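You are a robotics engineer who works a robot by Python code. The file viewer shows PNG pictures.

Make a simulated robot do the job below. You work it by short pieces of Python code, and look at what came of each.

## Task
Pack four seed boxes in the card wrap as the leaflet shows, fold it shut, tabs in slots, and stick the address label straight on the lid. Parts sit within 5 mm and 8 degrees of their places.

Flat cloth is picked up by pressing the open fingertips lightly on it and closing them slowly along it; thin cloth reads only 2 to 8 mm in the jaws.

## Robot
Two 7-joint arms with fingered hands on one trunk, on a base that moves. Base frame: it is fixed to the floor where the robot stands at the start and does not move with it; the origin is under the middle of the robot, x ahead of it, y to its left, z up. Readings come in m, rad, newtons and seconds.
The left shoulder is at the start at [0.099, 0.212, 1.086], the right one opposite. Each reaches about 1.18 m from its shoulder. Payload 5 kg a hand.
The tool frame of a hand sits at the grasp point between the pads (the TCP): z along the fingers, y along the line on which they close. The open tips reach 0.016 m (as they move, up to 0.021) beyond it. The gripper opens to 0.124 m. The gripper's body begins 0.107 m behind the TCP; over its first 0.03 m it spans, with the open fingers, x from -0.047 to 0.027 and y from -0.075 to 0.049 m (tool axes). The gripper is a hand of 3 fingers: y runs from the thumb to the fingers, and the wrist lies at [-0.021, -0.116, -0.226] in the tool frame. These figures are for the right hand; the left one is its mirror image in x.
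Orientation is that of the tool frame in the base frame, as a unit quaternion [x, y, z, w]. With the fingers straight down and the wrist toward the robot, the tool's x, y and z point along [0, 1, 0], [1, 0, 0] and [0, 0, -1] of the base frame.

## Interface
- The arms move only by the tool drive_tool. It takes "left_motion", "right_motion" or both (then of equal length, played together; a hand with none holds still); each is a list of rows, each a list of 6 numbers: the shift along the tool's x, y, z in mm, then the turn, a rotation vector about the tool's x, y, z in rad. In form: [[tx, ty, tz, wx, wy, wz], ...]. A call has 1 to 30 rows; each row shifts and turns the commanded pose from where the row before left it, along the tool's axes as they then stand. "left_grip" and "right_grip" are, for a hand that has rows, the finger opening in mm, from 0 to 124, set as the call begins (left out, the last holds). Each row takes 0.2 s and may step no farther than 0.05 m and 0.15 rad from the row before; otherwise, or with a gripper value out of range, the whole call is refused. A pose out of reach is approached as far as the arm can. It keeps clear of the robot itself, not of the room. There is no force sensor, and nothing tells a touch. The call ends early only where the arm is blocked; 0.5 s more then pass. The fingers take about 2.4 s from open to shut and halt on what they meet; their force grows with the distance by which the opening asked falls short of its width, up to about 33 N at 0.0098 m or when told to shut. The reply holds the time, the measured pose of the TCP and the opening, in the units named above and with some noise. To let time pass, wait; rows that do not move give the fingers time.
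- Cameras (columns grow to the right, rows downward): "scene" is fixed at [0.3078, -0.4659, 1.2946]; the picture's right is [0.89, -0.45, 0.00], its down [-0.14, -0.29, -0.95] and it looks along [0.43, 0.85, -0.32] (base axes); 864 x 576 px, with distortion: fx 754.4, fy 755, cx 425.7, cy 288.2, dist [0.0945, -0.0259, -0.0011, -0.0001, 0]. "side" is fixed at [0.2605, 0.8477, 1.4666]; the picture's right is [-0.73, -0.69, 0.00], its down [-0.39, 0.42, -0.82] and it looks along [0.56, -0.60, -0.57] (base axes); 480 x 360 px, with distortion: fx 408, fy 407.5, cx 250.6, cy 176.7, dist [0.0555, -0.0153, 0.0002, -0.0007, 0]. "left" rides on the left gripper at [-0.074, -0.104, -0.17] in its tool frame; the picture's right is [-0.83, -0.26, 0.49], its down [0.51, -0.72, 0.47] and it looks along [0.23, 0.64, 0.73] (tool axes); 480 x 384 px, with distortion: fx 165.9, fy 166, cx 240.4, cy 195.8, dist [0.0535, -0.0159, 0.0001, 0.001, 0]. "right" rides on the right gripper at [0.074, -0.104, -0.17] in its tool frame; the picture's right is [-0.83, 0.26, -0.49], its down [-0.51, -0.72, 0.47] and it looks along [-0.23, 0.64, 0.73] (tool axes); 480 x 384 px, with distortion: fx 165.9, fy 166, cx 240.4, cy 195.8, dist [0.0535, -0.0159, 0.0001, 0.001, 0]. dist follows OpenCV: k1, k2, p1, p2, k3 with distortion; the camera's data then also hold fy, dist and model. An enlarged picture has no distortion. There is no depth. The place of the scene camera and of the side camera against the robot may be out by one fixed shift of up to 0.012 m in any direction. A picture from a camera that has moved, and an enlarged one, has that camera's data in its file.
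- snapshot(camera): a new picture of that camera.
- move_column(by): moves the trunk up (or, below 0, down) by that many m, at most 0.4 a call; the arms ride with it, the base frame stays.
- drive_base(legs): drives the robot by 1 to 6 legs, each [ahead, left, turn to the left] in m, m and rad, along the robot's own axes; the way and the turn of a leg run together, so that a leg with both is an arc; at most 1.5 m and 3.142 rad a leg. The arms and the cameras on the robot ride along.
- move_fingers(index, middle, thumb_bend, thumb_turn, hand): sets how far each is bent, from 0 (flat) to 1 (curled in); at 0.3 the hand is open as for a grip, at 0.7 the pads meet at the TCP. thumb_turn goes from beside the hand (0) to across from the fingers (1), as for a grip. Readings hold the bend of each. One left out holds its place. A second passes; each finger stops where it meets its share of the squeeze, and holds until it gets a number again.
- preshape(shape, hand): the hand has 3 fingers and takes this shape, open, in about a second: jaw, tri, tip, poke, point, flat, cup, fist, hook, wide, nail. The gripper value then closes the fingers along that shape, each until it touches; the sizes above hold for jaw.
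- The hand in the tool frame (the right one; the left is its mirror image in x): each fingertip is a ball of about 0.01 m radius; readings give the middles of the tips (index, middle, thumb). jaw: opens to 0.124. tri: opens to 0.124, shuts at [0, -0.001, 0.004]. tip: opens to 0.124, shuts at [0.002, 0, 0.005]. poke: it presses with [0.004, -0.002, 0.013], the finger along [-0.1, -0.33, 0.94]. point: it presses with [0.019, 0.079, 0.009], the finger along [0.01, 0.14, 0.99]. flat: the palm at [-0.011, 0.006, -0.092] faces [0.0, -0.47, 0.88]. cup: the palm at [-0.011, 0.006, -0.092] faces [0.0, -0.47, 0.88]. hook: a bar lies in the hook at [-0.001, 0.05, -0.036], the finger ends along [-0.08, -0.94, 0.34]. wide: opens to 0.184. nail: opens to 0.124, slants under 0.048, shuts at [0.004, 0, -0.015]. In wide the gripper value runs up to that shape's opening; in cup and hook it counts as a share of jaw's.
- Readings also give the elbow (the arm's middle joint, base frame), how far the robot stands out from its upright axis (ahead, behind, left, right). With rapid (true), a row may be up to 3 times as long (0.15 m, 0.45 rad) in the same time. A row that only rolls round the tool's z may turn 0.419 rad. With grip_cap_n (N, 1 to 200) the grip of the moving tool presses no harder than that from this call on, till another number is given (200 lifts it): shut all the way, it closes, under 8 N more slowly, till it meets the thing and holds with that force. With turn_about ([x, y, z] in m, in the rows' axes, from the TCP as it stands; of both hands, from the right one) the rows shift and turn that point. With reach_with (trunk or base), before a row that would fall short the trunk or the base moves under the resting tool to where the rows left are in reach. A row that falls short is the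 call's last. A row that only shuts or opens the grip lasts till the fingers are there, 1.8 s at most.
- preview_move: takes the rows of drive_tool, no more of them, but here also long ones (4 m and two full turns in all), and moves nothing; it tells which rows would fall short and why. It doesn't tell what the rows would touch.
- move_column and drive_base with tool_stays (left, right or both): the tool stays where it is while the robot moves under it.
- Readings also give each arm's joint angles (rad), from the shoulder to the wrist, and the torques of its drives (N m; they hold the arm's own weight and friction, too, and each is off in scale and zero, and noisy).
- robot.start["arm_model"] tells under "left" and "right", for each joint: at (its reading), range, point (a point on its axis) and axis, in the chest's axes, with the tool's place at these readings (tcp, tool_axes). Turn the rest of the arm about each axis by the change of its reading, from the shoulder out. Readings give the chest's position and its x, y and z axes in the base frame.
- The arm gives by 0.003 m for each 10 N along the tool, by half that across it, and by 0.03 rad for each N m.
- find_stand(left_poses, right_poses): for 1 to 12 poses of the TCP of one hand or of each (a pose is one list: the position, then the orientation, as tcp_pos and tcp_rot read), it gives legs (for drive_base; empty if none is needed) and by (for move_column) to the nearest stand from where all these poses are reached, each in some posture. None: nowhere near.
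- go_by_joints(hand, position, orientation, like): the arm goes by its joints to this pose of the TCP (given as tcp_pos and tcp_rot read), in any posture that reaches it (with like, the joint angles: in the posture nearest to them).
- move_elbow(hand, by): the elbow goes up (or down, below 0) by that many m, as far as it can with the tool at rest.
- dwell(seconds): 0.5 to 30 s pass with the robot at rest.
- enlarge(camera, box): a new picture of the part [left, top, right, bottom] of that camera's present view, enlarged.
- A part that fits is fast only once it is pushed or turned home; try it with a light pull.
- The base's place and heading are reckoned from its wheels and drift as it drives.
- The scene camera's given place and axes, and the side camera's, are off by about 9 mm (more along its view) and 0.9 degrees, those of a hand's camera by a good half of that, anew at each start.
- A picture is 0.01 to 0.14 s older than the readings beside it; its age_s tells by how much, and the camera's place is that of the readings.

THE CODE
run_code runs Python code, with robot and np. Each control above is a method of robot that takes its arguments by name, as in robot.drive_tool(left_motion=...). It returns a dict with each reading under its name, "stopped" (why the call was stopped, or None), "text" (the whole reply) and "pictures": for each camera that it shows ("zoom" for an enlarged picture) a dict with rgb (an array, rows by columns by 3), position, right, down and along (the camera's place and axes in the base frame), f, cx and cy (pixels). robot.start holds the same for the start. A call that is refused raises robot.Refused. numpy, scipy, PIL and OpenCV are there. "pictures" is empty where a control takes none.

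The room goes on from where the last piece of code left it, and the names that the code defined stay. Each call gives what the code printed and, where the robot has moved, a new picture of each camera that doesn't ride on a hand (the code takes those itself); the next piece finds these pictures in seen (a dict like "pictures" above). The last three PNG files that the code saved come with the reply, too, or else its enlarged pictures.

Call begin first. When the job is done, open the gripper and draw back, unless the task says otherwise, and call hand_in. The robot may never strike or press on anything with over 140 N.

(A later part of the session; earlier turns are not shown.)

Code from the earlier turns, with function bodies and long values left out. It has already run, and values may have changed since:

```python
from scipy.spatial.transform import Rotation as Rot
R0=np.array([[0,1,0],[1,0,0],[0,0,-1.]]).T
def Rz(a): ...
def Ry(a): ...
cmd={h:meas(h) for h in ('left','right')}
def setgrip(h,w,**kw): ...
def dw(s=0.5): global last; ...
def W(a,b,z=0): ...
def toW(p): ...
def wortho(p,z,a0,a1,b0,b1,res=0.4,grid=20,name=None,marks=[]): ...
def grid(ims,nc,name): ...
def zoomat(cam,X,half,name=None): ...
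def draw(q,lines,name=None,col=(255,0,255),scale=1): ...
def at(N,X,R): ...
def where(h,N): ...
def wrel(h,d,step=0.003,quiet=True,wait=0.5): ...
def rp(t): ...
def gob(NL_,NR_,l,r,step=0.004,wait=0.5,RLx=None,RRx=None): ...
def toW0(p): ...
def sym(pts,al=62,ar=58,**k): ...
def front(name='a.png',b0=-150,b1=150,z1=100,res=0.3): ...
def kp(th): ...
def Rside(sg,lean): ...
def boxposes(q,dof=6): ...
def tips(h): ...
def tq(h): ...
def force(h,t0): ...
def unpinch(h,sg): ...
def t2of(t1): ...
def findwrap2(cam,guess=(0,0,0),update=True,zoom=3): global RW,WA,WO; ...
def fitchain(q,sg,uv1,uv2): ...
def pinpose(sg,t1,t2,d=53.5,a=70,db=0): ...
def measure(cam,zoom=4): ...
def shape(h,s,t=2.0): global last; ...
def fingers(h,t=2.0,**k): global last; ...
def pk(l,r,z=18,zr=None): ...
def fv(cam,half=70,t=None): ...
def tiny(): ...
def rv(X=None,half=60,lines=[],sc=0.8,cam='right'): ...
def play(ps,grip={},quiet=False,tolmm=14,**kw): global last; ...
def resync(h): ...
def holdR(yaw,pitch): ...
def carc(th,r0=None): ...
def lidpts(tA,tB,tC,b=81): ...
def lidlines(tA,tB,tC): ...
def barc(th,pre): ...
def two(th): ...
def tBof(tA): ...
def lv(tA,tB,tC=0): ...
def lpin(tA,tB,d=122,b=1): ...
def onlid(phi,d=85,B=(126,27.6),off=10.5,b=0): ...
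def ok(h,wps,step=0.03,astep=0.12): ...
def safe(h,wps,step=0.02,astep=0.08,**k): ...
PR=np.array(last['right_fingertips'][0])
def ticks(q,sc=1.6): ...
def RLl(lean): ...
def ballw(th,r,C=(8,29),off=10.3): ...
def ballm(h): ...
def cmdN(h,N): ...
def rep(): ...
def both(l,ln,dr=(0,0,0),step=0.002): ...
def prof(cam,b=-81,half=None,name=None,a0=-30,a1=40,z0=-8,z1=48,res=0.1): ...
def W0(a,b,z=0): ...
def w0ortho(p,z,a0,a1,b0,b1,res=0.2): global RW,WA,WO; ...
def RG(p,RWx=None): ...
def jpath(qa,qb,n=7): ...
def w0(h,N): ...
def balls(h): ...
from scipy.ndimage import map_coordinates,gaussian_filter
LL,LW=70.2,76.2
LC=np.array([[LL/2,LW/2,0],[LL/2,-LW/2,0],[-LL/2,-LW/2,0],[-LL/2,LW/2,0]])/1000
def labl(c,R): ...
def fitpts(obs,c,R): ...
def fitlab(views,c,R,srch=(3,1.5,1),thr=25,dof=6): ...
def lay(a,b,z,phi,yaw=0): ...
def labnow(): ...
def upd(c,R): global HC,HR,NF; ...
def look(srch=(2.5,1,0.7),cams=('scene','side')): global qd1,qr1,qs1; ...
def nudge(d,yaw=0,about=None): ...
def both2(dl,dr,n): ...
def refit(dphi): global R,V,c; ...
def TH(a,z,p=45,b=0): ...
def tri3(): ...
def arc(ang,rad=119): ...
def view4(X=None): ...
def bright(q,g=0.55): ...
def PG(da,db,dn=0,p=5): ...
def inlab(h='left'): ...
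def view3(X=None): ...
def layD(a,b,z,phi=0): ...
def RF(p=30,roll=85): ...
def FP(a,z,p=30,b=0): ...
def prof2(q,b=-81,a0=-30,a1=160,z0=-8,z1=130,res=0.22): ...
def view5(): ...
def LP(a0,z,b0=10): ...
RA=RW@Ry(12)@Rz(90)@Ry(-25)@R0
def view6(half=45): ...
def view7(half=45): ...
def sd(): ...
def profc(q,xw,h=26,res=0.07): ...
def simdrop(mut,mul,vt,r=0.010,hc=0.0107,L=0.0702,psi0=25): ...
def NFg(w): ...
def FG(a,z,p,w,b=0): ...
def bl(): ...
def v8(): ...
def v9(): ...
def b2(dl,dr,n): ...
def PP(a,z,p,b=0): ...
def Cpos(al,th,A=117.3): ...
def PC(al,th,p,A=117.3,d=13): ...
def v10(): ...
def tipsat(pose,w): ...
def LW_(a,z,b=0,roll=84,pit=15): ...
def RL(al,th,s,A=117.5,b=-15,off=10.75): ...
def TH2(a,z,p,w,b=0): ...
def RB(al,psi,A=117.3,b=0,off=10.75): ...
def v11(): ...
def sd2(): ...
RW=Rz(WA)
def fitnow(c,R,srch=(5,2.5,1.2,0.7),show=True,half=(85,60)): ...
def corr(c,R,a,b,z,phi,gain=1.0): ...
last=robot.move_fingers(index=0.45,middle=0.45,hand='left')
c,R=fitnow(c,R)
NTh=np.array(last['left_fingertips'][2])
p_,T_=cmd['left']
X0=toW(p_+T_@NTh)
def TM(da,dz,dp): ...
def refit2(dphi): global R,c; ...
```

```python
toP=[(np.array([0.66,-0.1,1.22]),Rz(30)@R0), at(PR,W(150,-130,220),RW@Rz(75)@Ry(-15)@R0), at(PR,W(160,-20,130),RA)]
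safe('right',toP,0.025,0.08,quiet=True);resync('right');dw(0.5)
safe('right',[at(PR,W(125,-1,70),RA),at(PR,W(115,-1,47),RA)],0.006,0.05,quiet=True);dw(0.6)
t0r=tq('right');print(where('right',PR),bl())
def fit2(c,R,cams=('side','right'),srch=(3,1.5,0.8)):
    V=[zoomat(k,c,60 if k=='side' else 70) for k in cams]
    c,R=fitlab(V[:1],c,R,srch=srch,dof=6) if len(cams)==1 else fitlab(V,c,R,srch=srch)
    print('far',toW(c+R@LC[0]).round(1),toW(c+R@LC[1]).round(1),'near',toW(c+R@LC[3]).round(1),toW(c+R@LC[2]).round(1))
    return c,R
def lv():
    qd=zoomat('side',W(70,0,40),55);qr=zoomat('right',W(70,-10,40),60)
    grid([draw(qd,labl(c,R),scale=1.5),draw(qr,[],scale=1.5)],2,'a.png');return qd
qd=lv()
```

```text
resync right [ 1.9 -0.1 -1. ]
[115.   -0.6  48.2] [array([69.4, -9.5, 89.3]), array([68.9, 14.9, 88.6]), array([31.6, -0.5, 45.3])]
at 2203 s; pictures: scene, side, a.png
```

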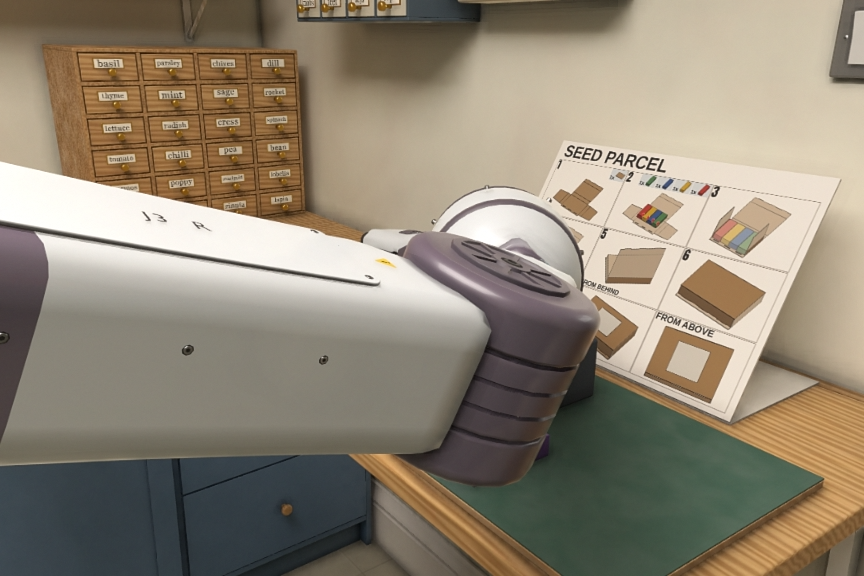

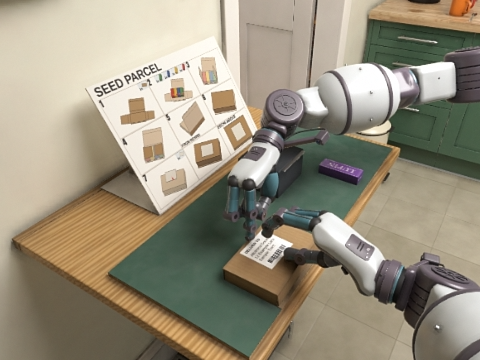

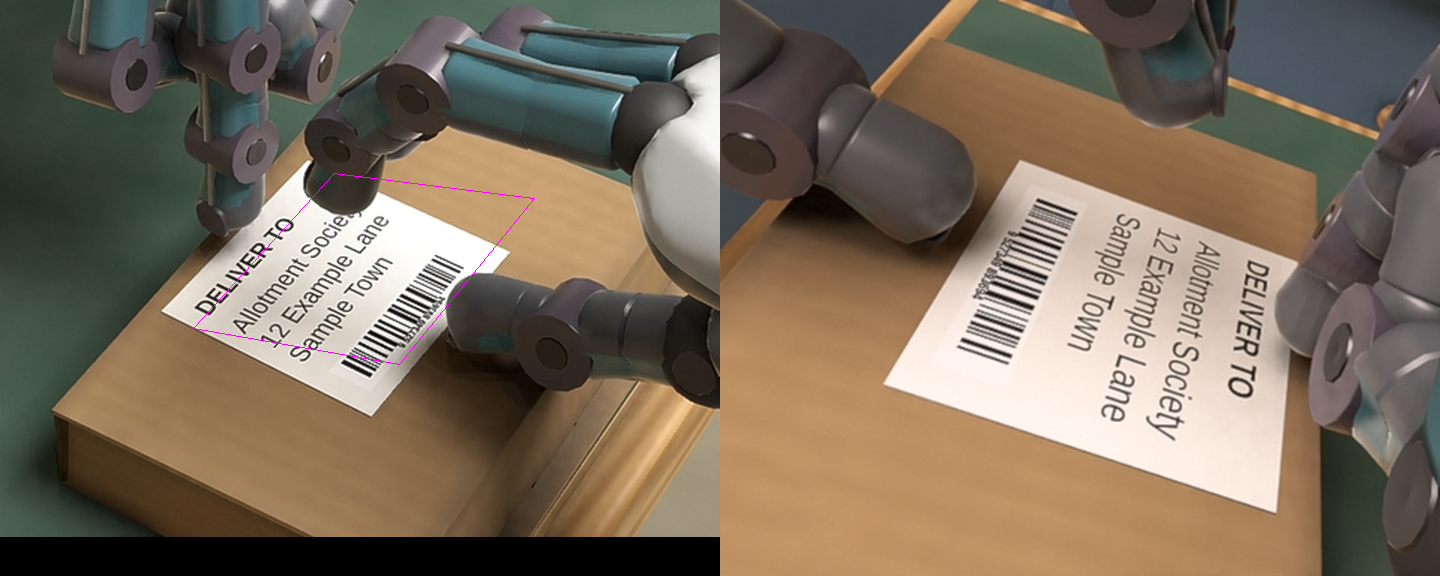

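```python
safe('left',[TM(-20,0,16),TM(-60,15,12)],0.004,0.03,quiet=True);dw(0.6)
qd=zoomat('side',W(70,0,30),65);qr=zoomat('right',W(70,-10,30),75)
c,R=fitlab([qd],W(78.5,0,31),RW.copy(),srch=(5,2.5,1.2,0.7),dof=3)
print('far',toW(c+R@LC[0]).round(1),toW(c+R@LC[1]).round(1))
q3=zoomat('right',c+R@LC[2],12)
grid([wortho(qd,31,0,130,-90,90,0.25,20),draw(q3,[],scale=1.4)],2,'a.png')
```

```text
label W [78.7 -1.2 31. ] yaw/pitch/roll [-2.26  0.    0.  ] Counter({0: 95}) med 0.06
far [115.3  35.5  31. ] [112.3 -40.6  31. ]
at 2207 s; pictures: scene, side, a.png
```

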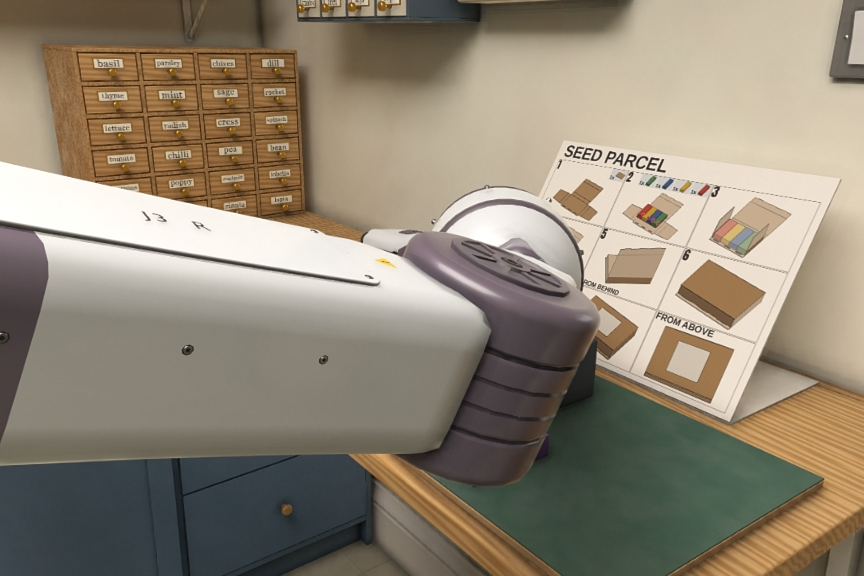

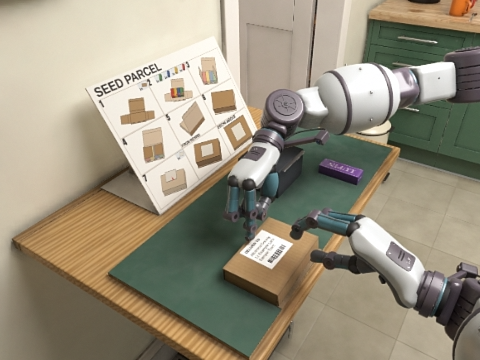

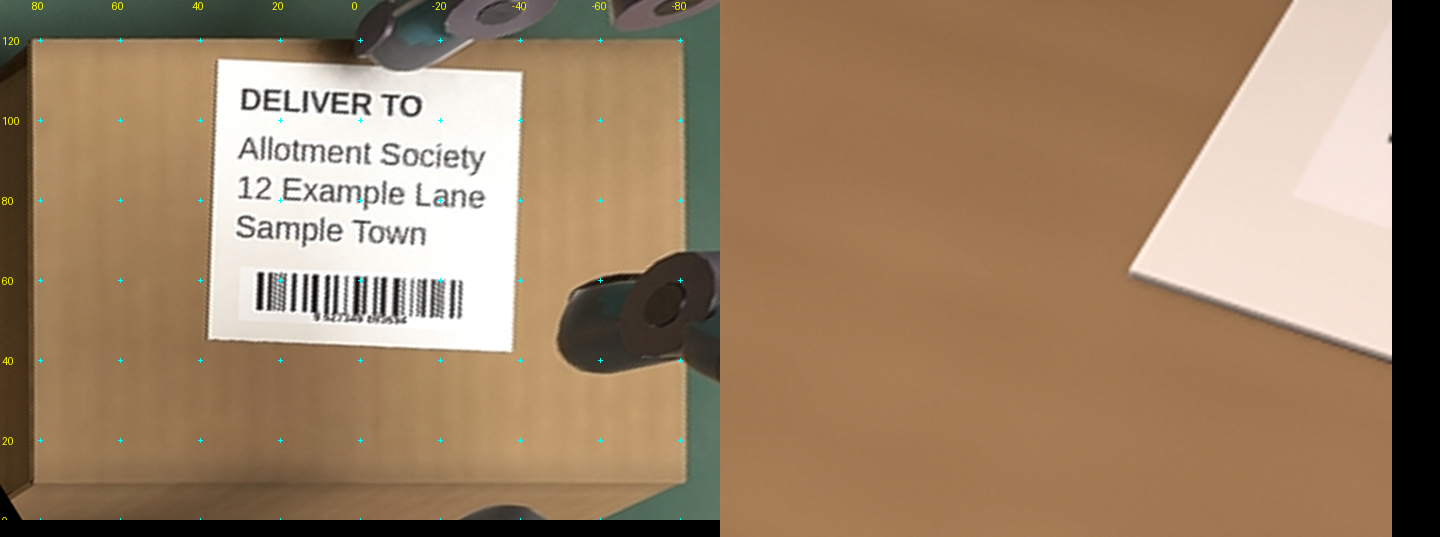

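```python
w_=where('right',PR);wrel('right',[120-w_[0],3-w_[1],-3.5],step=0.002,wait=0.8);t0r=tq('right');print(where('right',PR))
for i in range(9):
    wrel('right',[0,0,-0.9],wait=0.6);f=force('right',t0r);print(where('right',PR),f)
    if f[2]>1.6 and where('right',PR)[2]<41.3: break
def side_lab(c,R,srch=(4,2,1,0.7)):
    qd=zoomat('side',W(70,0,30),65)
    c,R=fitlab([qd],c,R,srch=srch,dof=3);return c,R,qd
c,R,qd=side_lab(c,R)
for i in range(3):
    wrel('right',[-2.5,0.4,0],step=0.0006,wait=0.6);print(where('right',PR),force('right',t0r));c,R,qd=side_lab(c,R)
grid([wortho(qd,31,0,130,-90,90,0.25,20),rv(W(105,0,32),30,[],1.4,'right')],2,'a.png')
```

```text
[120.7   2.5  43.5]
[120.2   3.6  42.3] [ 0.1 -0.4  0.2]
[120.9   3.1  42.4] [ 0.3 -0.6 -0.3]
[121.6   4.3  40.3] [-1.2 -2.3  1.3]
[121.9   2.5  40.7] [-0.5 -1.4  1.2]
[121.7   2.1  40.2] [-0.1 -0.3  2.3]
label W [78.8 -1.1 31. ] yaw/pitch/roll [-2.25  0.    0.  ] Counter({0: 96}) med 0.07
[118.8   3.   40.8] [ 1.2 -0.3  2.8]
label W [78.  -1.4 31. ] yaw/pitch/roll [-2.12  0.    0.  ] Counter({0: 95}) med 0.07
[115.6   1.9  41.1] [ 0.1 -1.4  4. ]
label W [75.5 -3.2 31. ] yaw/pitch/roll [-2.62  0.    0.  ] Counter({0: 90}) med 0.06
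[112.9   2.9  40.7] [-0.6 -2.6  2.4]
label W [75.4 -2.5 31. ] yaw/pitch/roll [-2.45  0.    0.  ] Counter({0: 89}) med 0.07
at 2221 s; pictures: scene, side, a.png
```

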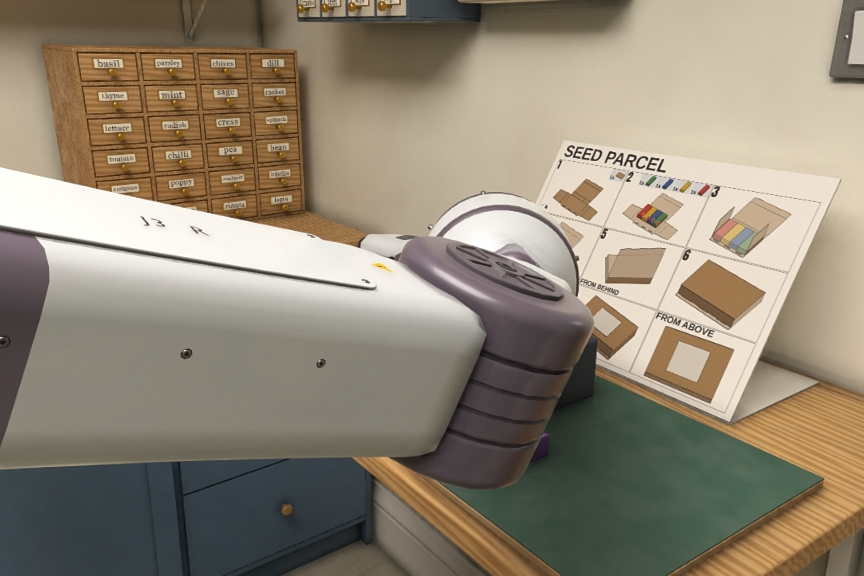

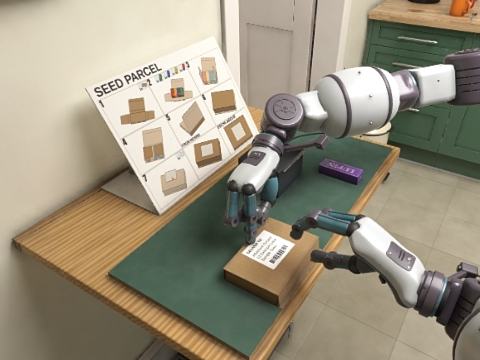

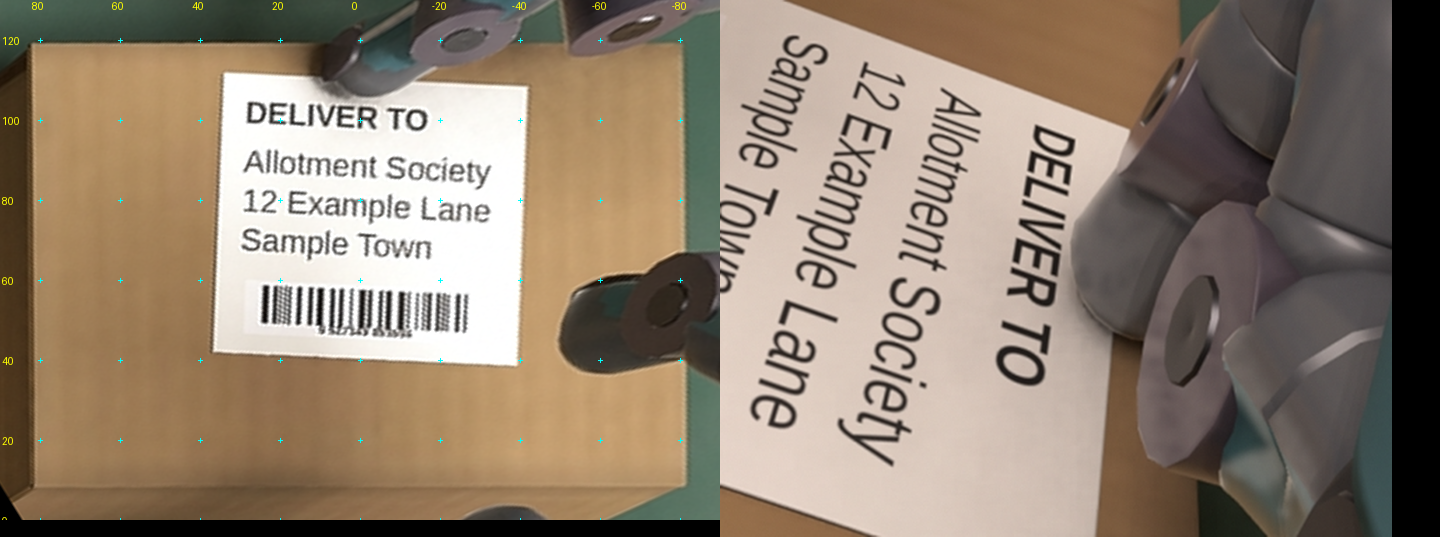

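```python
def lidfit(q,z=30.1):
    # far edge / side edges of the lid from an ortho picture
    res=0.1;im=np.array(wortho(q,z,-5,135,-95,95,res,0)).astype(float);g=gaussian_filter(im[...,0]-im[...,1],2)
    out={}
    for nm,bb in (('L',(55,75)),('R',(-75,-62))):
        col=g[:,int((95-bb[1])/res):int((95-bb[0])/res)].mean(1);d=np.gradient(col)[:300];out['far'+nm]=round(135-d.argmax()*res,1)
    row=g[int((135-105)/res):int((135-80)/res)].mean(0);d=np.gradient(row);out['right']=round(95-(1500+d[1500:].argmin())*res,1)
    return out
print(lidfit(qd))
wrel('right',[5,0,0.3],step=0.001,wait=0.6);print(where('right',PR),force('right',t0r));c,R,qd=side_lab(c,R);print(lidfit(qd))
q4=zoomat('right',c+R@LC[2],12)
for i in range(3):
    wrel('right',[-1.7,0.2,0],step=0.0004,wait=0.6);print(where('right',PR),force('right',t0r));c,R,qd=side_lab(c,R);print(lidfit(qd))
grid([draw(q3,[],scale=1.3),draw(q4,[],scale=1.3)],2,'a.png')
```

```text
{'farL': np.float64(119.9), 'farR': np.float64(132.3), 'right': np.float64(-81.9)}
[118.2   2.8  39.5] [1.  0.7 1.5]
label W [75.4 -2.5 31. ] yaw/pitch/roll [-2.53  0.    0.  ] Counter({0: 96}) med 0.07
{'farL': np.float64(120.0), 'farR': np.float64(120.0), 'right': np.float64(-81.9)}
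[116.1   2.7  40.6] [ 1.5 -0.2  0.7]
label W [75.3 -2.7 31. ] yaw/pitch/roll [-2.59  0.    0.  ] Counter({0: 92}) med 0.07
{'farL': np.float64(120.0), 'farR': np.float64(119.8), 'right': np.float64(-82.1)}
[113.2   3.9  41.9] [ 0.3 -0.7  1.2]
label W [75.3 -2.6 31. ] yaw/pitch/roll [-2.49  0.    0.  ] Counter({0: 90}) med 0.06
{'farL': np.float64(119.9), 'farR': np.float64(133.3), 'right': np.float64(-82.0)}
[113.9   3.7  41.3] [ 0.5 -1.4  3.8]
label W [75.2 -2.5 31. ] yaw/pitch/roll [-2.47  0.    0.  ] Counter({0: 89}) med 0.07
{'farL': np.float64(119.7), 'farR': np.float64(132.9), 'right': np.float64(-81.9)}
at 2229 s; pictures: scene, side, a.png
```

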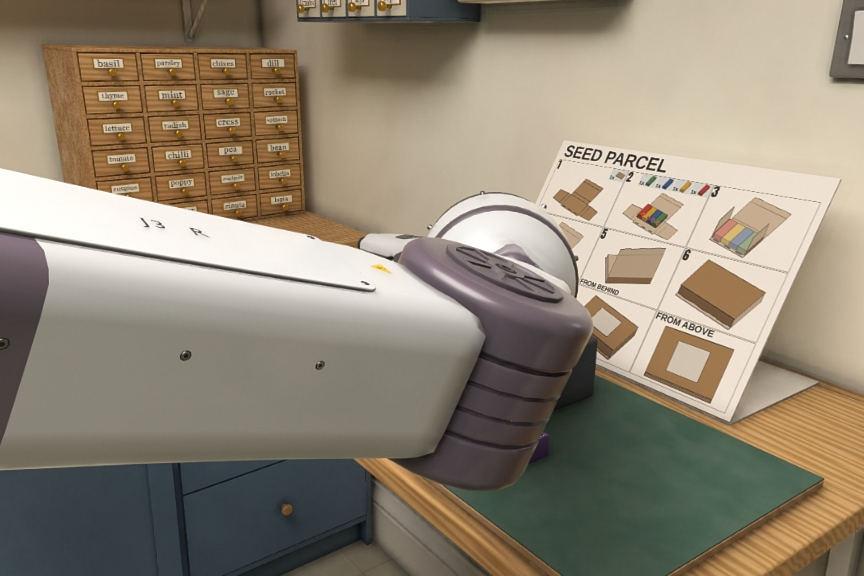

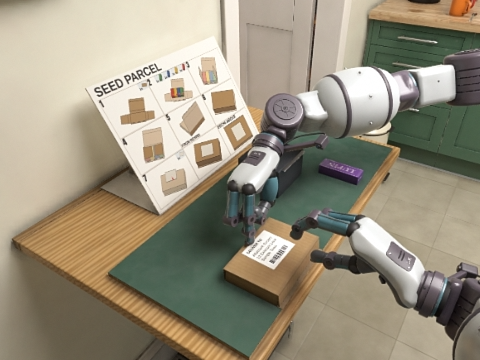

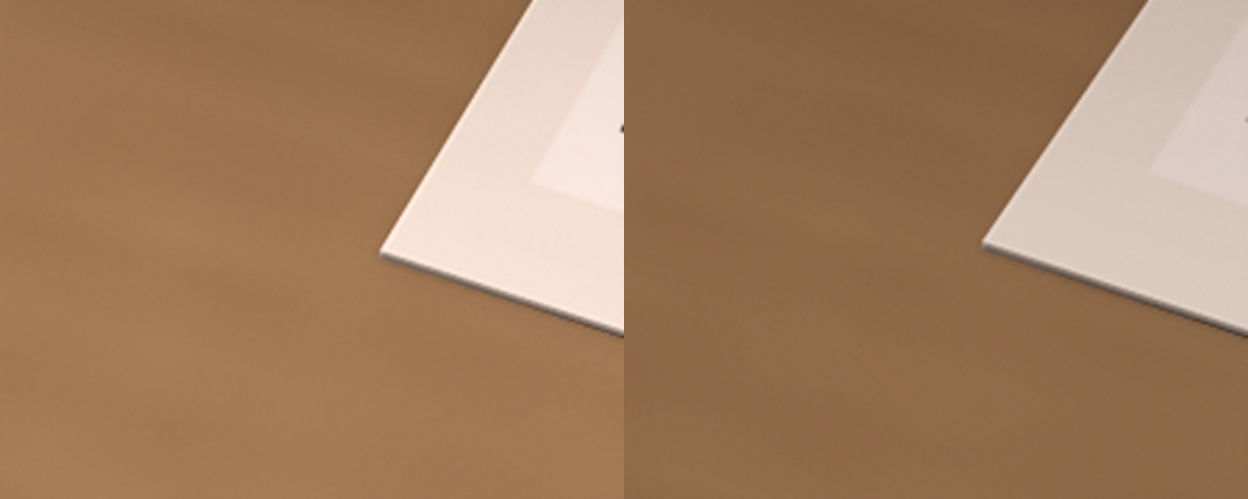

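```python
wrel('right',[2,0,10],step=0.002)
park=[at(PR,W(135,-12,80),RA),at(PR,W(160,-20,130),RA),at(PR,W(150,-130,220),RW@Rz(75)@Ry(-15)@R0),(np.array([0.66,-0.1,1.22]),Rz(30)@R0),(np.array([0.62,-0.37,1.2]),Rz(10)@R0)]
safe('right',park,0.025,0.1,quiet=True);resync('right')
wp=[PP(0,100,36),PP(60,105,48),PP(85,100,62)]
print(ok('left',wp,0.01,0.06))
safe('left',wp,0.01,0.06,quiet=True)
shape('left','hook');dw(1);resync('left')
print(last['left_fingertips'],last['left_bend'],last['left_gripper_width'],bl(),last['left_joint angles'])
B_=balls('left');X=(B_[0][0]+B_[1][0])/2
grid([draw(zoomat('scene',X,60),[],scale=0.9),draw(zoomat('side',X,50),[],scale=1.4)],2,'a.png')
```

```text
resync right [ 1.6 -0.1  0.5]
every row is in reach
resync left [-0.4  1.8  0.4]
[[-0.0121, 0.0424, -0.0198], [0.0156, 0.0464, -0.0142], [-0.0618, 0.0591, -0.051]] [0.59, 0.52, 0.76, 0.13] 0.04 [array([112.1, -12.8, 141.4]), array([118.2,  14.9, 138.3]), array([112.4, -62.6, 176.6])] [-0.276, 2.555, -0.274, 2.334, 2.866, 1.073, -0.274]
at 2251 s; pictures: scene, side, a.png
```

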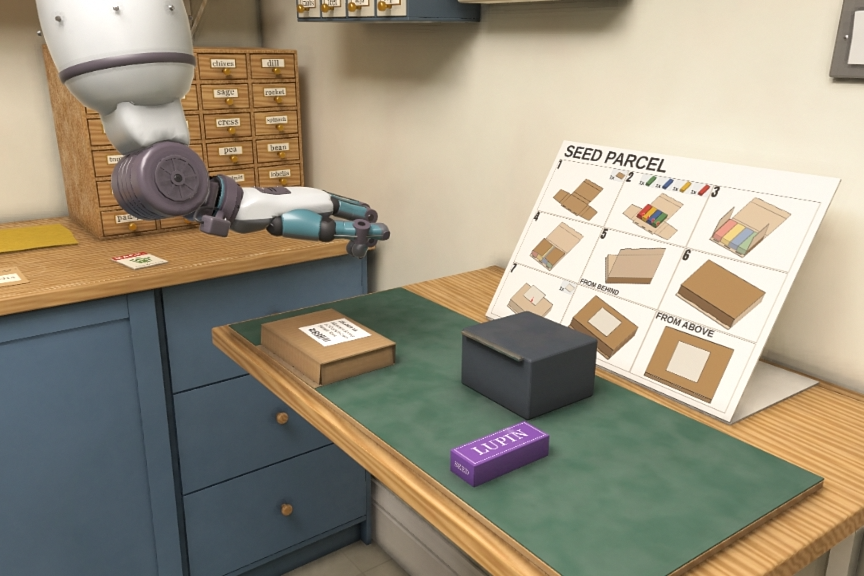

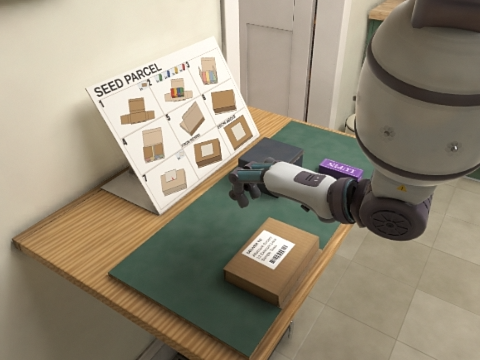

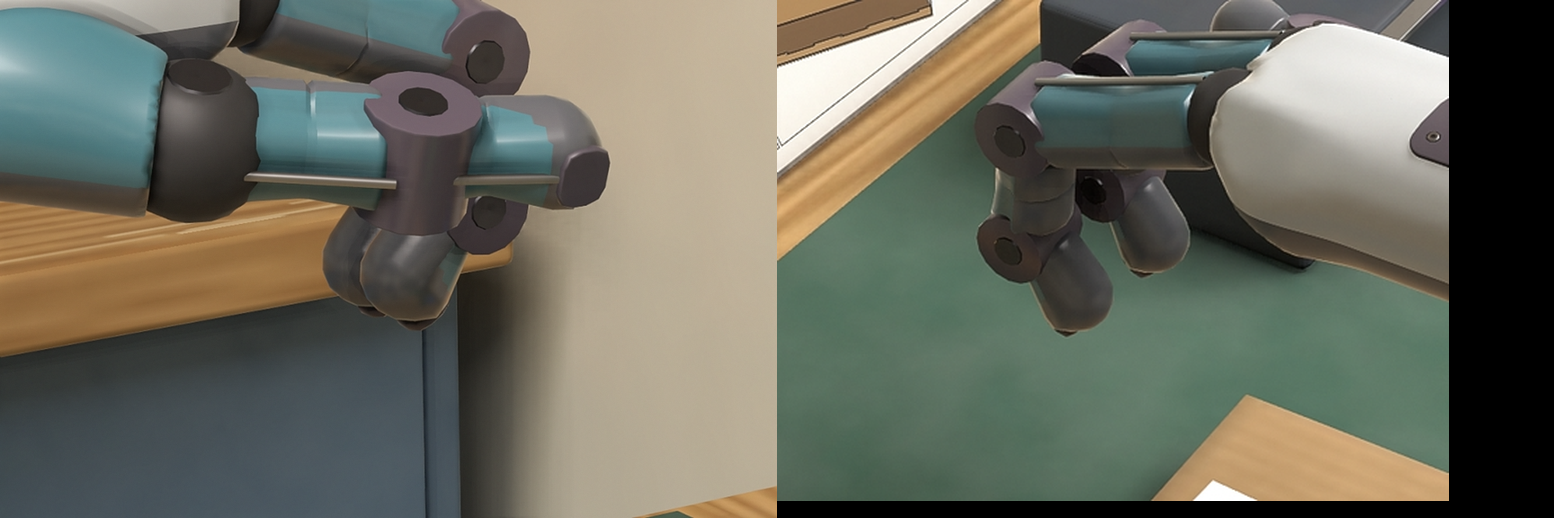

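```python
setgrip('left',85,quiet=True,grip_cap_n=25);dw(1)
print(last['left_fingertips'],last['left_bend'],last['left_gripper_width'],bl())
safe('left',[PP(85,70,68)],0.006,0.04,quiet=True);dw(0.6)
print(bl(),last['left_joint angles'])
B_=bl()
def fprof(cam,xw,h=22,res=0.065):
    q=zoomat(cam,W(*xw),26 if cam=='scene' else 30)
    d=W(*xw)-q['position'];d/=np.linalg.norm(d)
    return draw(q,[[W(xw[0]+10*np.cos(t),xw[1],xw[2]+10*np.sin(t)) for t in np.linspace(0,6.3,30)],[W(xw[0]-15,xw[1],xw[2]-12),W(xw[0]+15,xw[1],xw[2]-12)]],scale=0.9 if cam=='scene' else 1.5)
grid([fprof('scene',B_[0]),fprof('side',B_[1])],2,'a.png')
```

```text
[[-0.0111, 0.0229, -0.031], [0.015, 0.0248, -0.0244], [-0.0616, 0.0597, -0.0511]] [0.75, 0.73, 0.76, 0.13] 0.0274 [array([ 89.6, -11.8, 142.2]), array([ 94.3,  14.3, 137.3]), array([112.9, -62.4, 177. ])]
[array([ 90.9,  -8.1, 110.9]), array([ 95.5,  17.9, 105.3]), array([116.5, -58.7, 143.8])] [-0.307, 2.559, -0.269, 2.288, 2.859, 0.963, -0.251]
at 2255 s; pictures: scene, side, a.png
```

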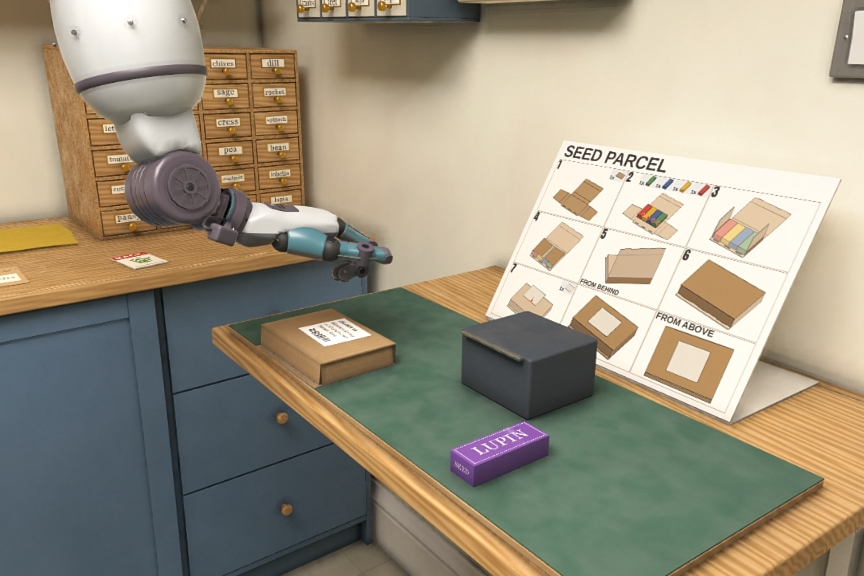

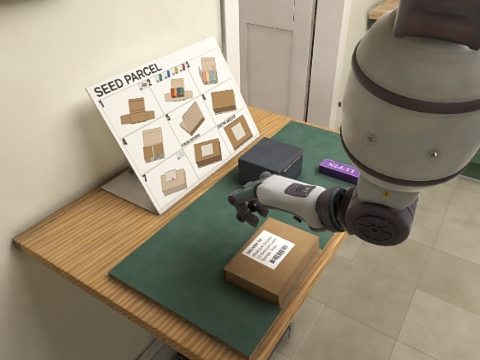

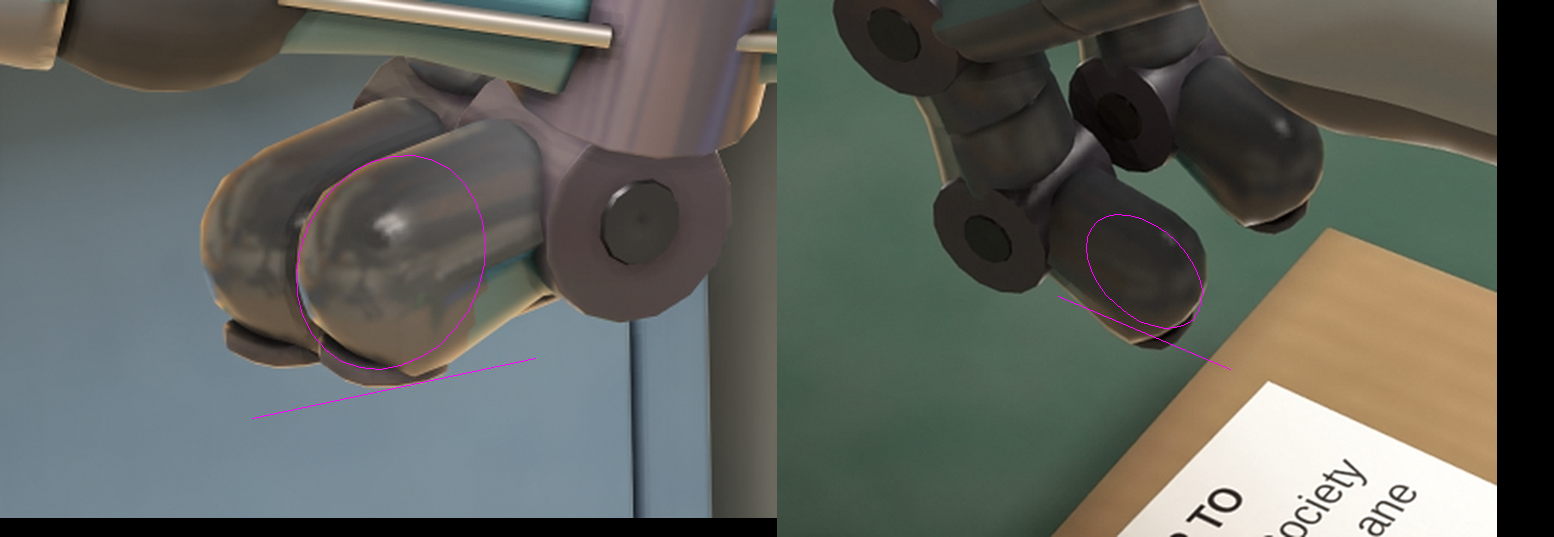

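```python
NM=np.array([0.015,0.0246,-0.0244])
def HK(a,b,z,p=55): return at(NM,W(a,b,z),RG(p,RW))
wp=[HK(112,3,75,58),HK(119,3,55,55),HK(119,3,46,55)]
safe('left',wp,0.005,0.04,quiet=True);dw(0.6);resync('left');dw(0.5)
w_=where('left',NM);print(w_,bl(),last['left_joint angles'])
t0l=tq('left')
for i in range(9):
    wrel('left',[0,0,-0.9],wait=0.6);f=force('left',t0l);w_=where('left',NM);print(w_,f)
    if f[2]>2 and w_[2]<42.8: break
def nv():
    X=W(*(where('left',NM)+np.array([-3,0,-8])))
    qd=zoomat('side',W(70,0,30),65)
    grid([draw(zoomat('scene',X,24),[],scale=0.62),draw(zoomat('side',X,26),[],scale=1.1),wortho(qd,30.6,0,130,-90,90,0.33,20)],3,'a.png')
nv()
```

```text
resync left [ 0.2 -2.3 -0. ]
[119.2   5.2  46. ] [array([114.1, -20.9,  50.4]), array([119.3,   5.2,  46.1]), array([132.9, -71.3,  88. ])] [-0.609, 2.288, 0.017, 2.183, 2.78, 1.257, -0.506]
[118.    4.7  44.1] [ 0.7 -0.  -0.8]
[118.    4.7  44.1] [ 0.2 -0.1 -0.2]
[118.6   4.8  43.7] [ 0.5 -0.3 -0.1]
[118.6   3.3  43.2] [ 1.9 -0.5 -1.7]
[118.7   4.6  42.2] [ 1.1  0.2 -1.2]
[117.9   2.9  40.7] [ 2.3 -1.1 -2. ]
[118.1   2.8  40.3] [ 1.8 -1.9  1.5]
[119.7   4.9  40. ] [ 3.3 -1.1  2.7]
at 2269 s; pictures: scene, side, a.png
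```

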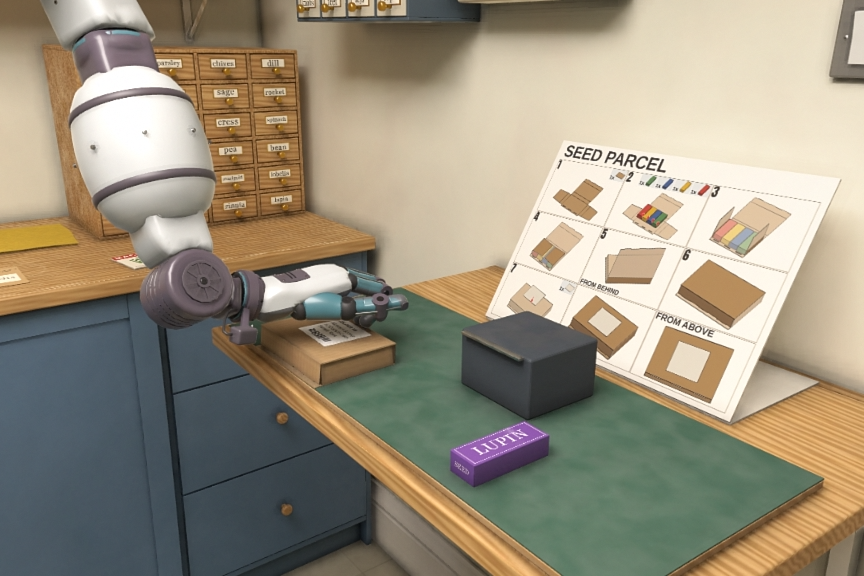

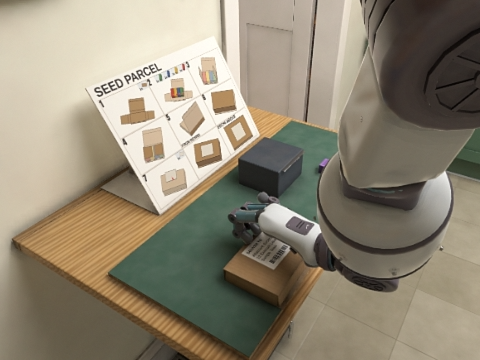

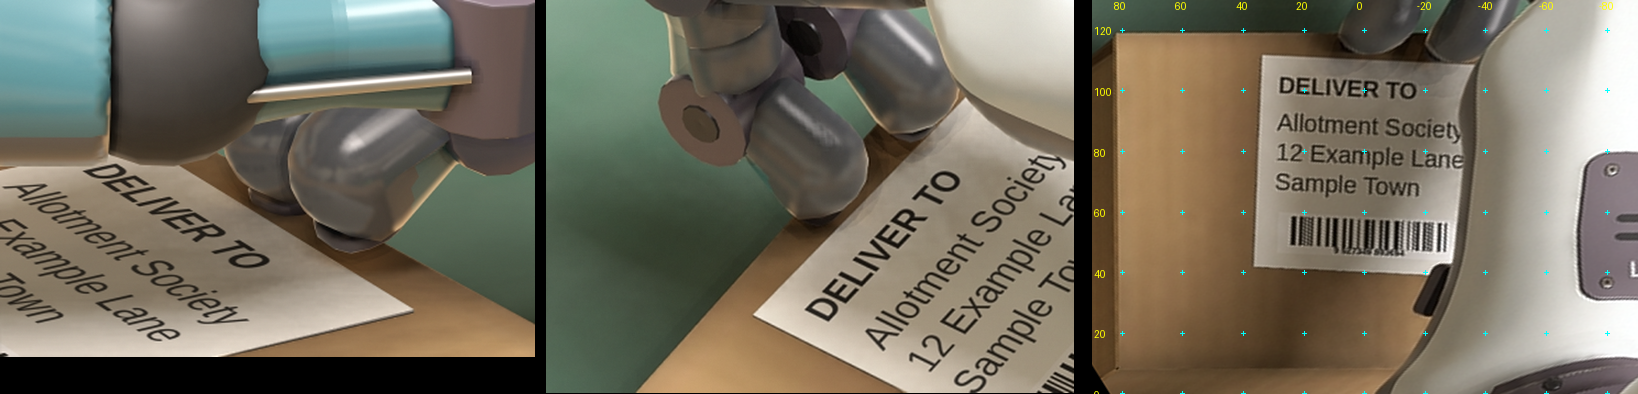

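```python
def track(q=None,z=30.4):
    q=q or zoomat('side',W(65,20,30),65)
    res=0.1;im=np.array(wortho(q,z,-10,135,-10,95,res,0)).astype(float)
    bl_=gaussian_filter(im[...,2]/(im[...,0]+1),2);rg=gaussian_filter((im[...,0]-im[...,1])/(im[...,0]+1),2)
    A=lambda r:135-r*res;Bc=lambda k:95-k*res;ra=lambda a:int((135-a)/res);cb=lambda b:int((95-b)/res)
    far=A(ra(133)+np.gradient(rg[ra(133):ra(105),cb(75):cb(55)].mean(1)).argmax())
    def near(b0,b1):
        d=np.gradient(bl_[ra(50):ra(12),cb(b1):cb(b0)].mean(1));return A(ra(50)+d.argmin())
    n1,n2=near(27,31),near(-8,-4)
    def left(a0,a1):
        d=np.gradient(bl_[ra(a1):ra(a0),cb(55):cb(24)].mean(0));return Bc(cb(55)+d.argmax())
    l1,l2=left(88,96),left(46,54)
    yaw=np.degrees(np.arctan2(l1-l2,42));ca=(n1*(6)+n2*29)/35+35.1;cb_=(l1+l2)/2-38.1+(ca-71)*np.tan(np.radians(yaw))
    print('lid far %.1f (centre %.1f) | label centre a %.1f b %.1f yaw %.1f/%.1f | off %.1f'%(far,far-55.5,ca,cb_,yaw,-np.degrees(np.arctan2(n1-n2,35)),ca-(far-55.5)))
    return q
track()
for i in range(4):
    wrel('left',[-1.8,0,0],step=0.0005,wait=0.6);print(where('left',NM),force('left',t0l));track()
nv()
```

```text
lid far 119.9 (centre 64.4) | label centre a 75.5 b -2.6 yaw -2.3/-2.8 | off 11.1
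[117.    3.9  41.1] [0.9 0.8 4.7]
lid far 120.0 (centre 64.5) | label centre a 75.6 b -2.7 yaw -2.3/-2.6 | off 11.1
[115.9   3.6  41.7] [2.8 0.1 3.9]
lid far 119.6 (centre 64.1) | label centre a 75.1 b -2.8 yaw -2.2/-2.5 | off 11.0
[113.6   2.5  40.8] [2.1 0.2 2.9]
lid far 117.2 (centre 61.7) | label centre a 72.6 b -3.7 yaw -2.5/-2.6 | off 10.9
[111.6   3.4  40.1] [4.  0.1 4.2]
lid far 116.8 (centre 61.3) | label centre a 72.1 b -3.5 yaw -2.5/-2.8 | off 10.8
at 2275 s; pictures: scene, side, a.png
```

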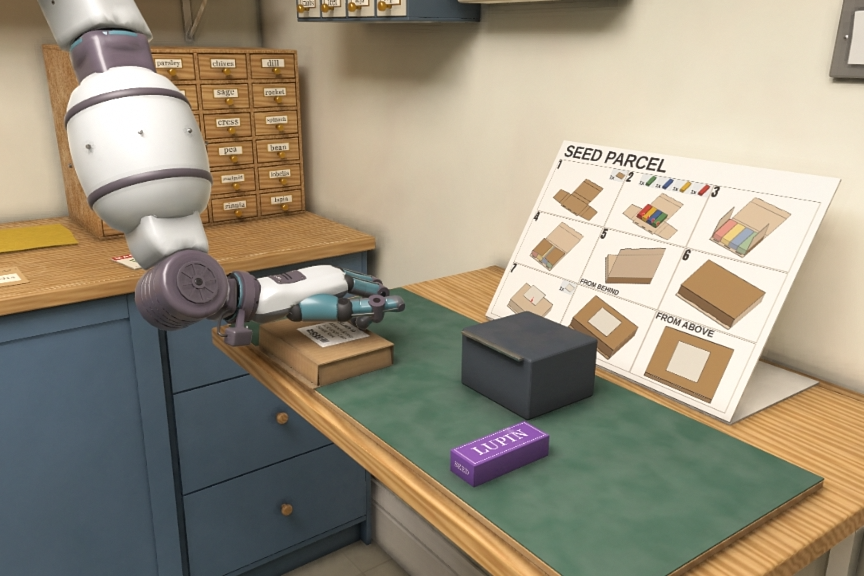

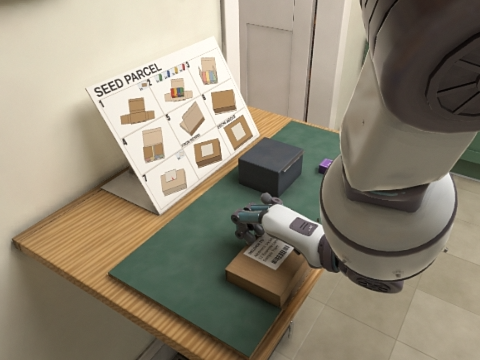

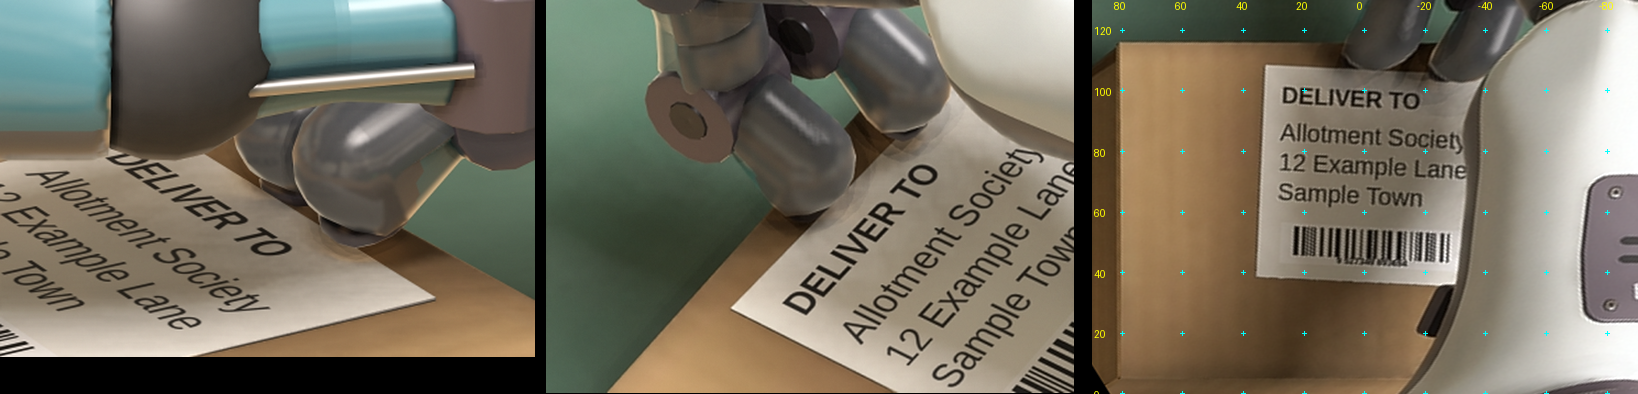

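```python
for i in range(3):
    wrel('left',[-1.4,0,0],step=0.0005,wait=0.6);print(where('left',NM),force('left',t0l));track()
def nv2():
    X=W(*(where('left',NM)+np.array([-3,0,-9])))
    grid([draw(zoomat('scene',X,13),[],scale=0.9),draw(zoomat('left',X,14),[],scale=1.4)],2,'a.png')
nv2()
```

```text
[109.    2.7  39.3] [4.6 0.6 5.1]
lid far 114.3 (centre 58.8) | label centre a 69.7 b -3.9 yaw -2.3/-2.8 | off 10.9
[108.    3.1  40.8] [ 2.4 -1.6  6. ]
lid far 110.8 (centre 55.3) | label centre a 66.7 b -4.1 yaw -1.9/-2.3 | off 11.4
[106.5   2.7  40.3] [ 3.3 -1.3  4.3]
lid far 110.5 (centre 55.0) | label centre a 66.5 b -3.8 yaw -1.8/-2.0 | off 11.5
at 2280 s; pictures: scene, side, a.png
```

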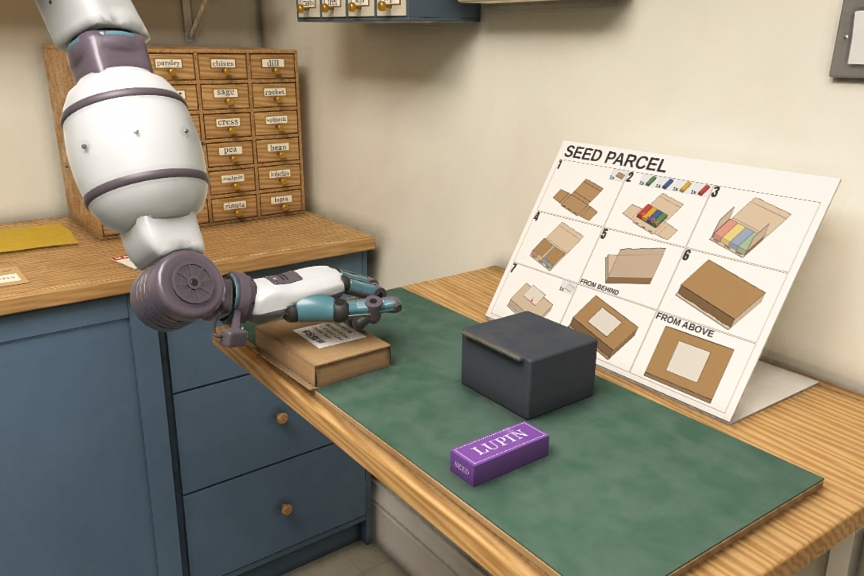

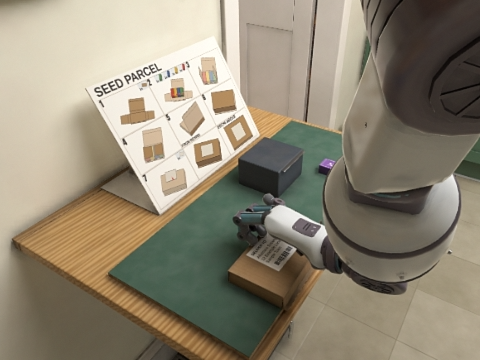

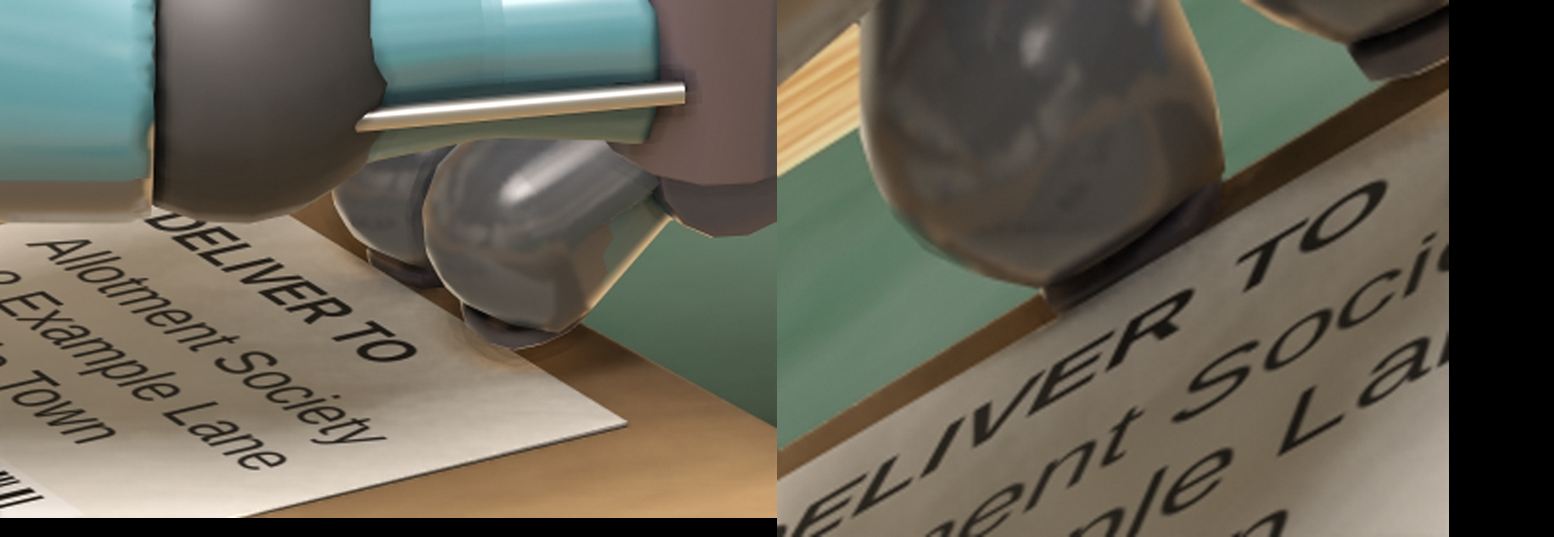

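```python
wrel('left',[1.5,0,0],step=0.001,wait=0.5);wrel('left',[0.5,0,12],step=0.002,wait=0.5)
wp=[HK(112,3,75,62),HK(115,3,95,75),HK(116,3,100,89)]
print(ok('left',wp,0.008,0.05))
safe('left',wp,0.008,0.05,quiet=True)
setgrip('left',124,quiet=True);dw(1)
print(last['left_fingertips'],last['left_bend'])
last=robot.move_fingers(thumb_bend=0.2,thumb_turn=1.0,hand='left');dw(2)
print(last['left_fingertips'],last['left_bend'],bl(),last['left_joint angles'])
B_=balls('left');X=(B_[1][0]+B_[2][0])/2
grid([draw(zoomat('scene',X+np.array([0,0,-0.02]),100),[],scale=0.9),draw(zoomat('side',X+np.array([0,0,-0.02]),80),[],scale=1.4)],2,'a.png')
```

```text
left hand would fall short: row 6, 8, 10, 12, 14 (row 6: joint 2, 5 at its end (1 is at the shoulder); short by 0.005 m and 0.052 rad; another posture of the arm reaches the last pose; with reach_with the robot looks for a place from which the rows are in reach)
NOT MOVED left hand would fall short: row 6, 8, 10, 12, 14 (row 6: joint 2, 5 at its end (1 is at the shoulder); short by 0.005 m and 0.052 rad; another posture of the arm reaches the last pose; with reach_with the robot looks for a place from which the rows are in reach)
Traceback (most recent call last):
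  File "code294", line 4, in <module>
    safe('left',wp,0.008,0.05,quiet=True)
    ~~~~^^^^^^^^^^^^^^^^^^^^^^^^^^^^^^^^^
  File "code104", line 4, in safe
    if not t.startswith('every'): print('NOT MOVED',t[:400]);raise RuntimeError('preview')
                                                             ^^^^^^^^^^^^^^^^^^^^^^^^^^^^^
RuntimeError: preview
at 2283 s; pictures: scene, side
```

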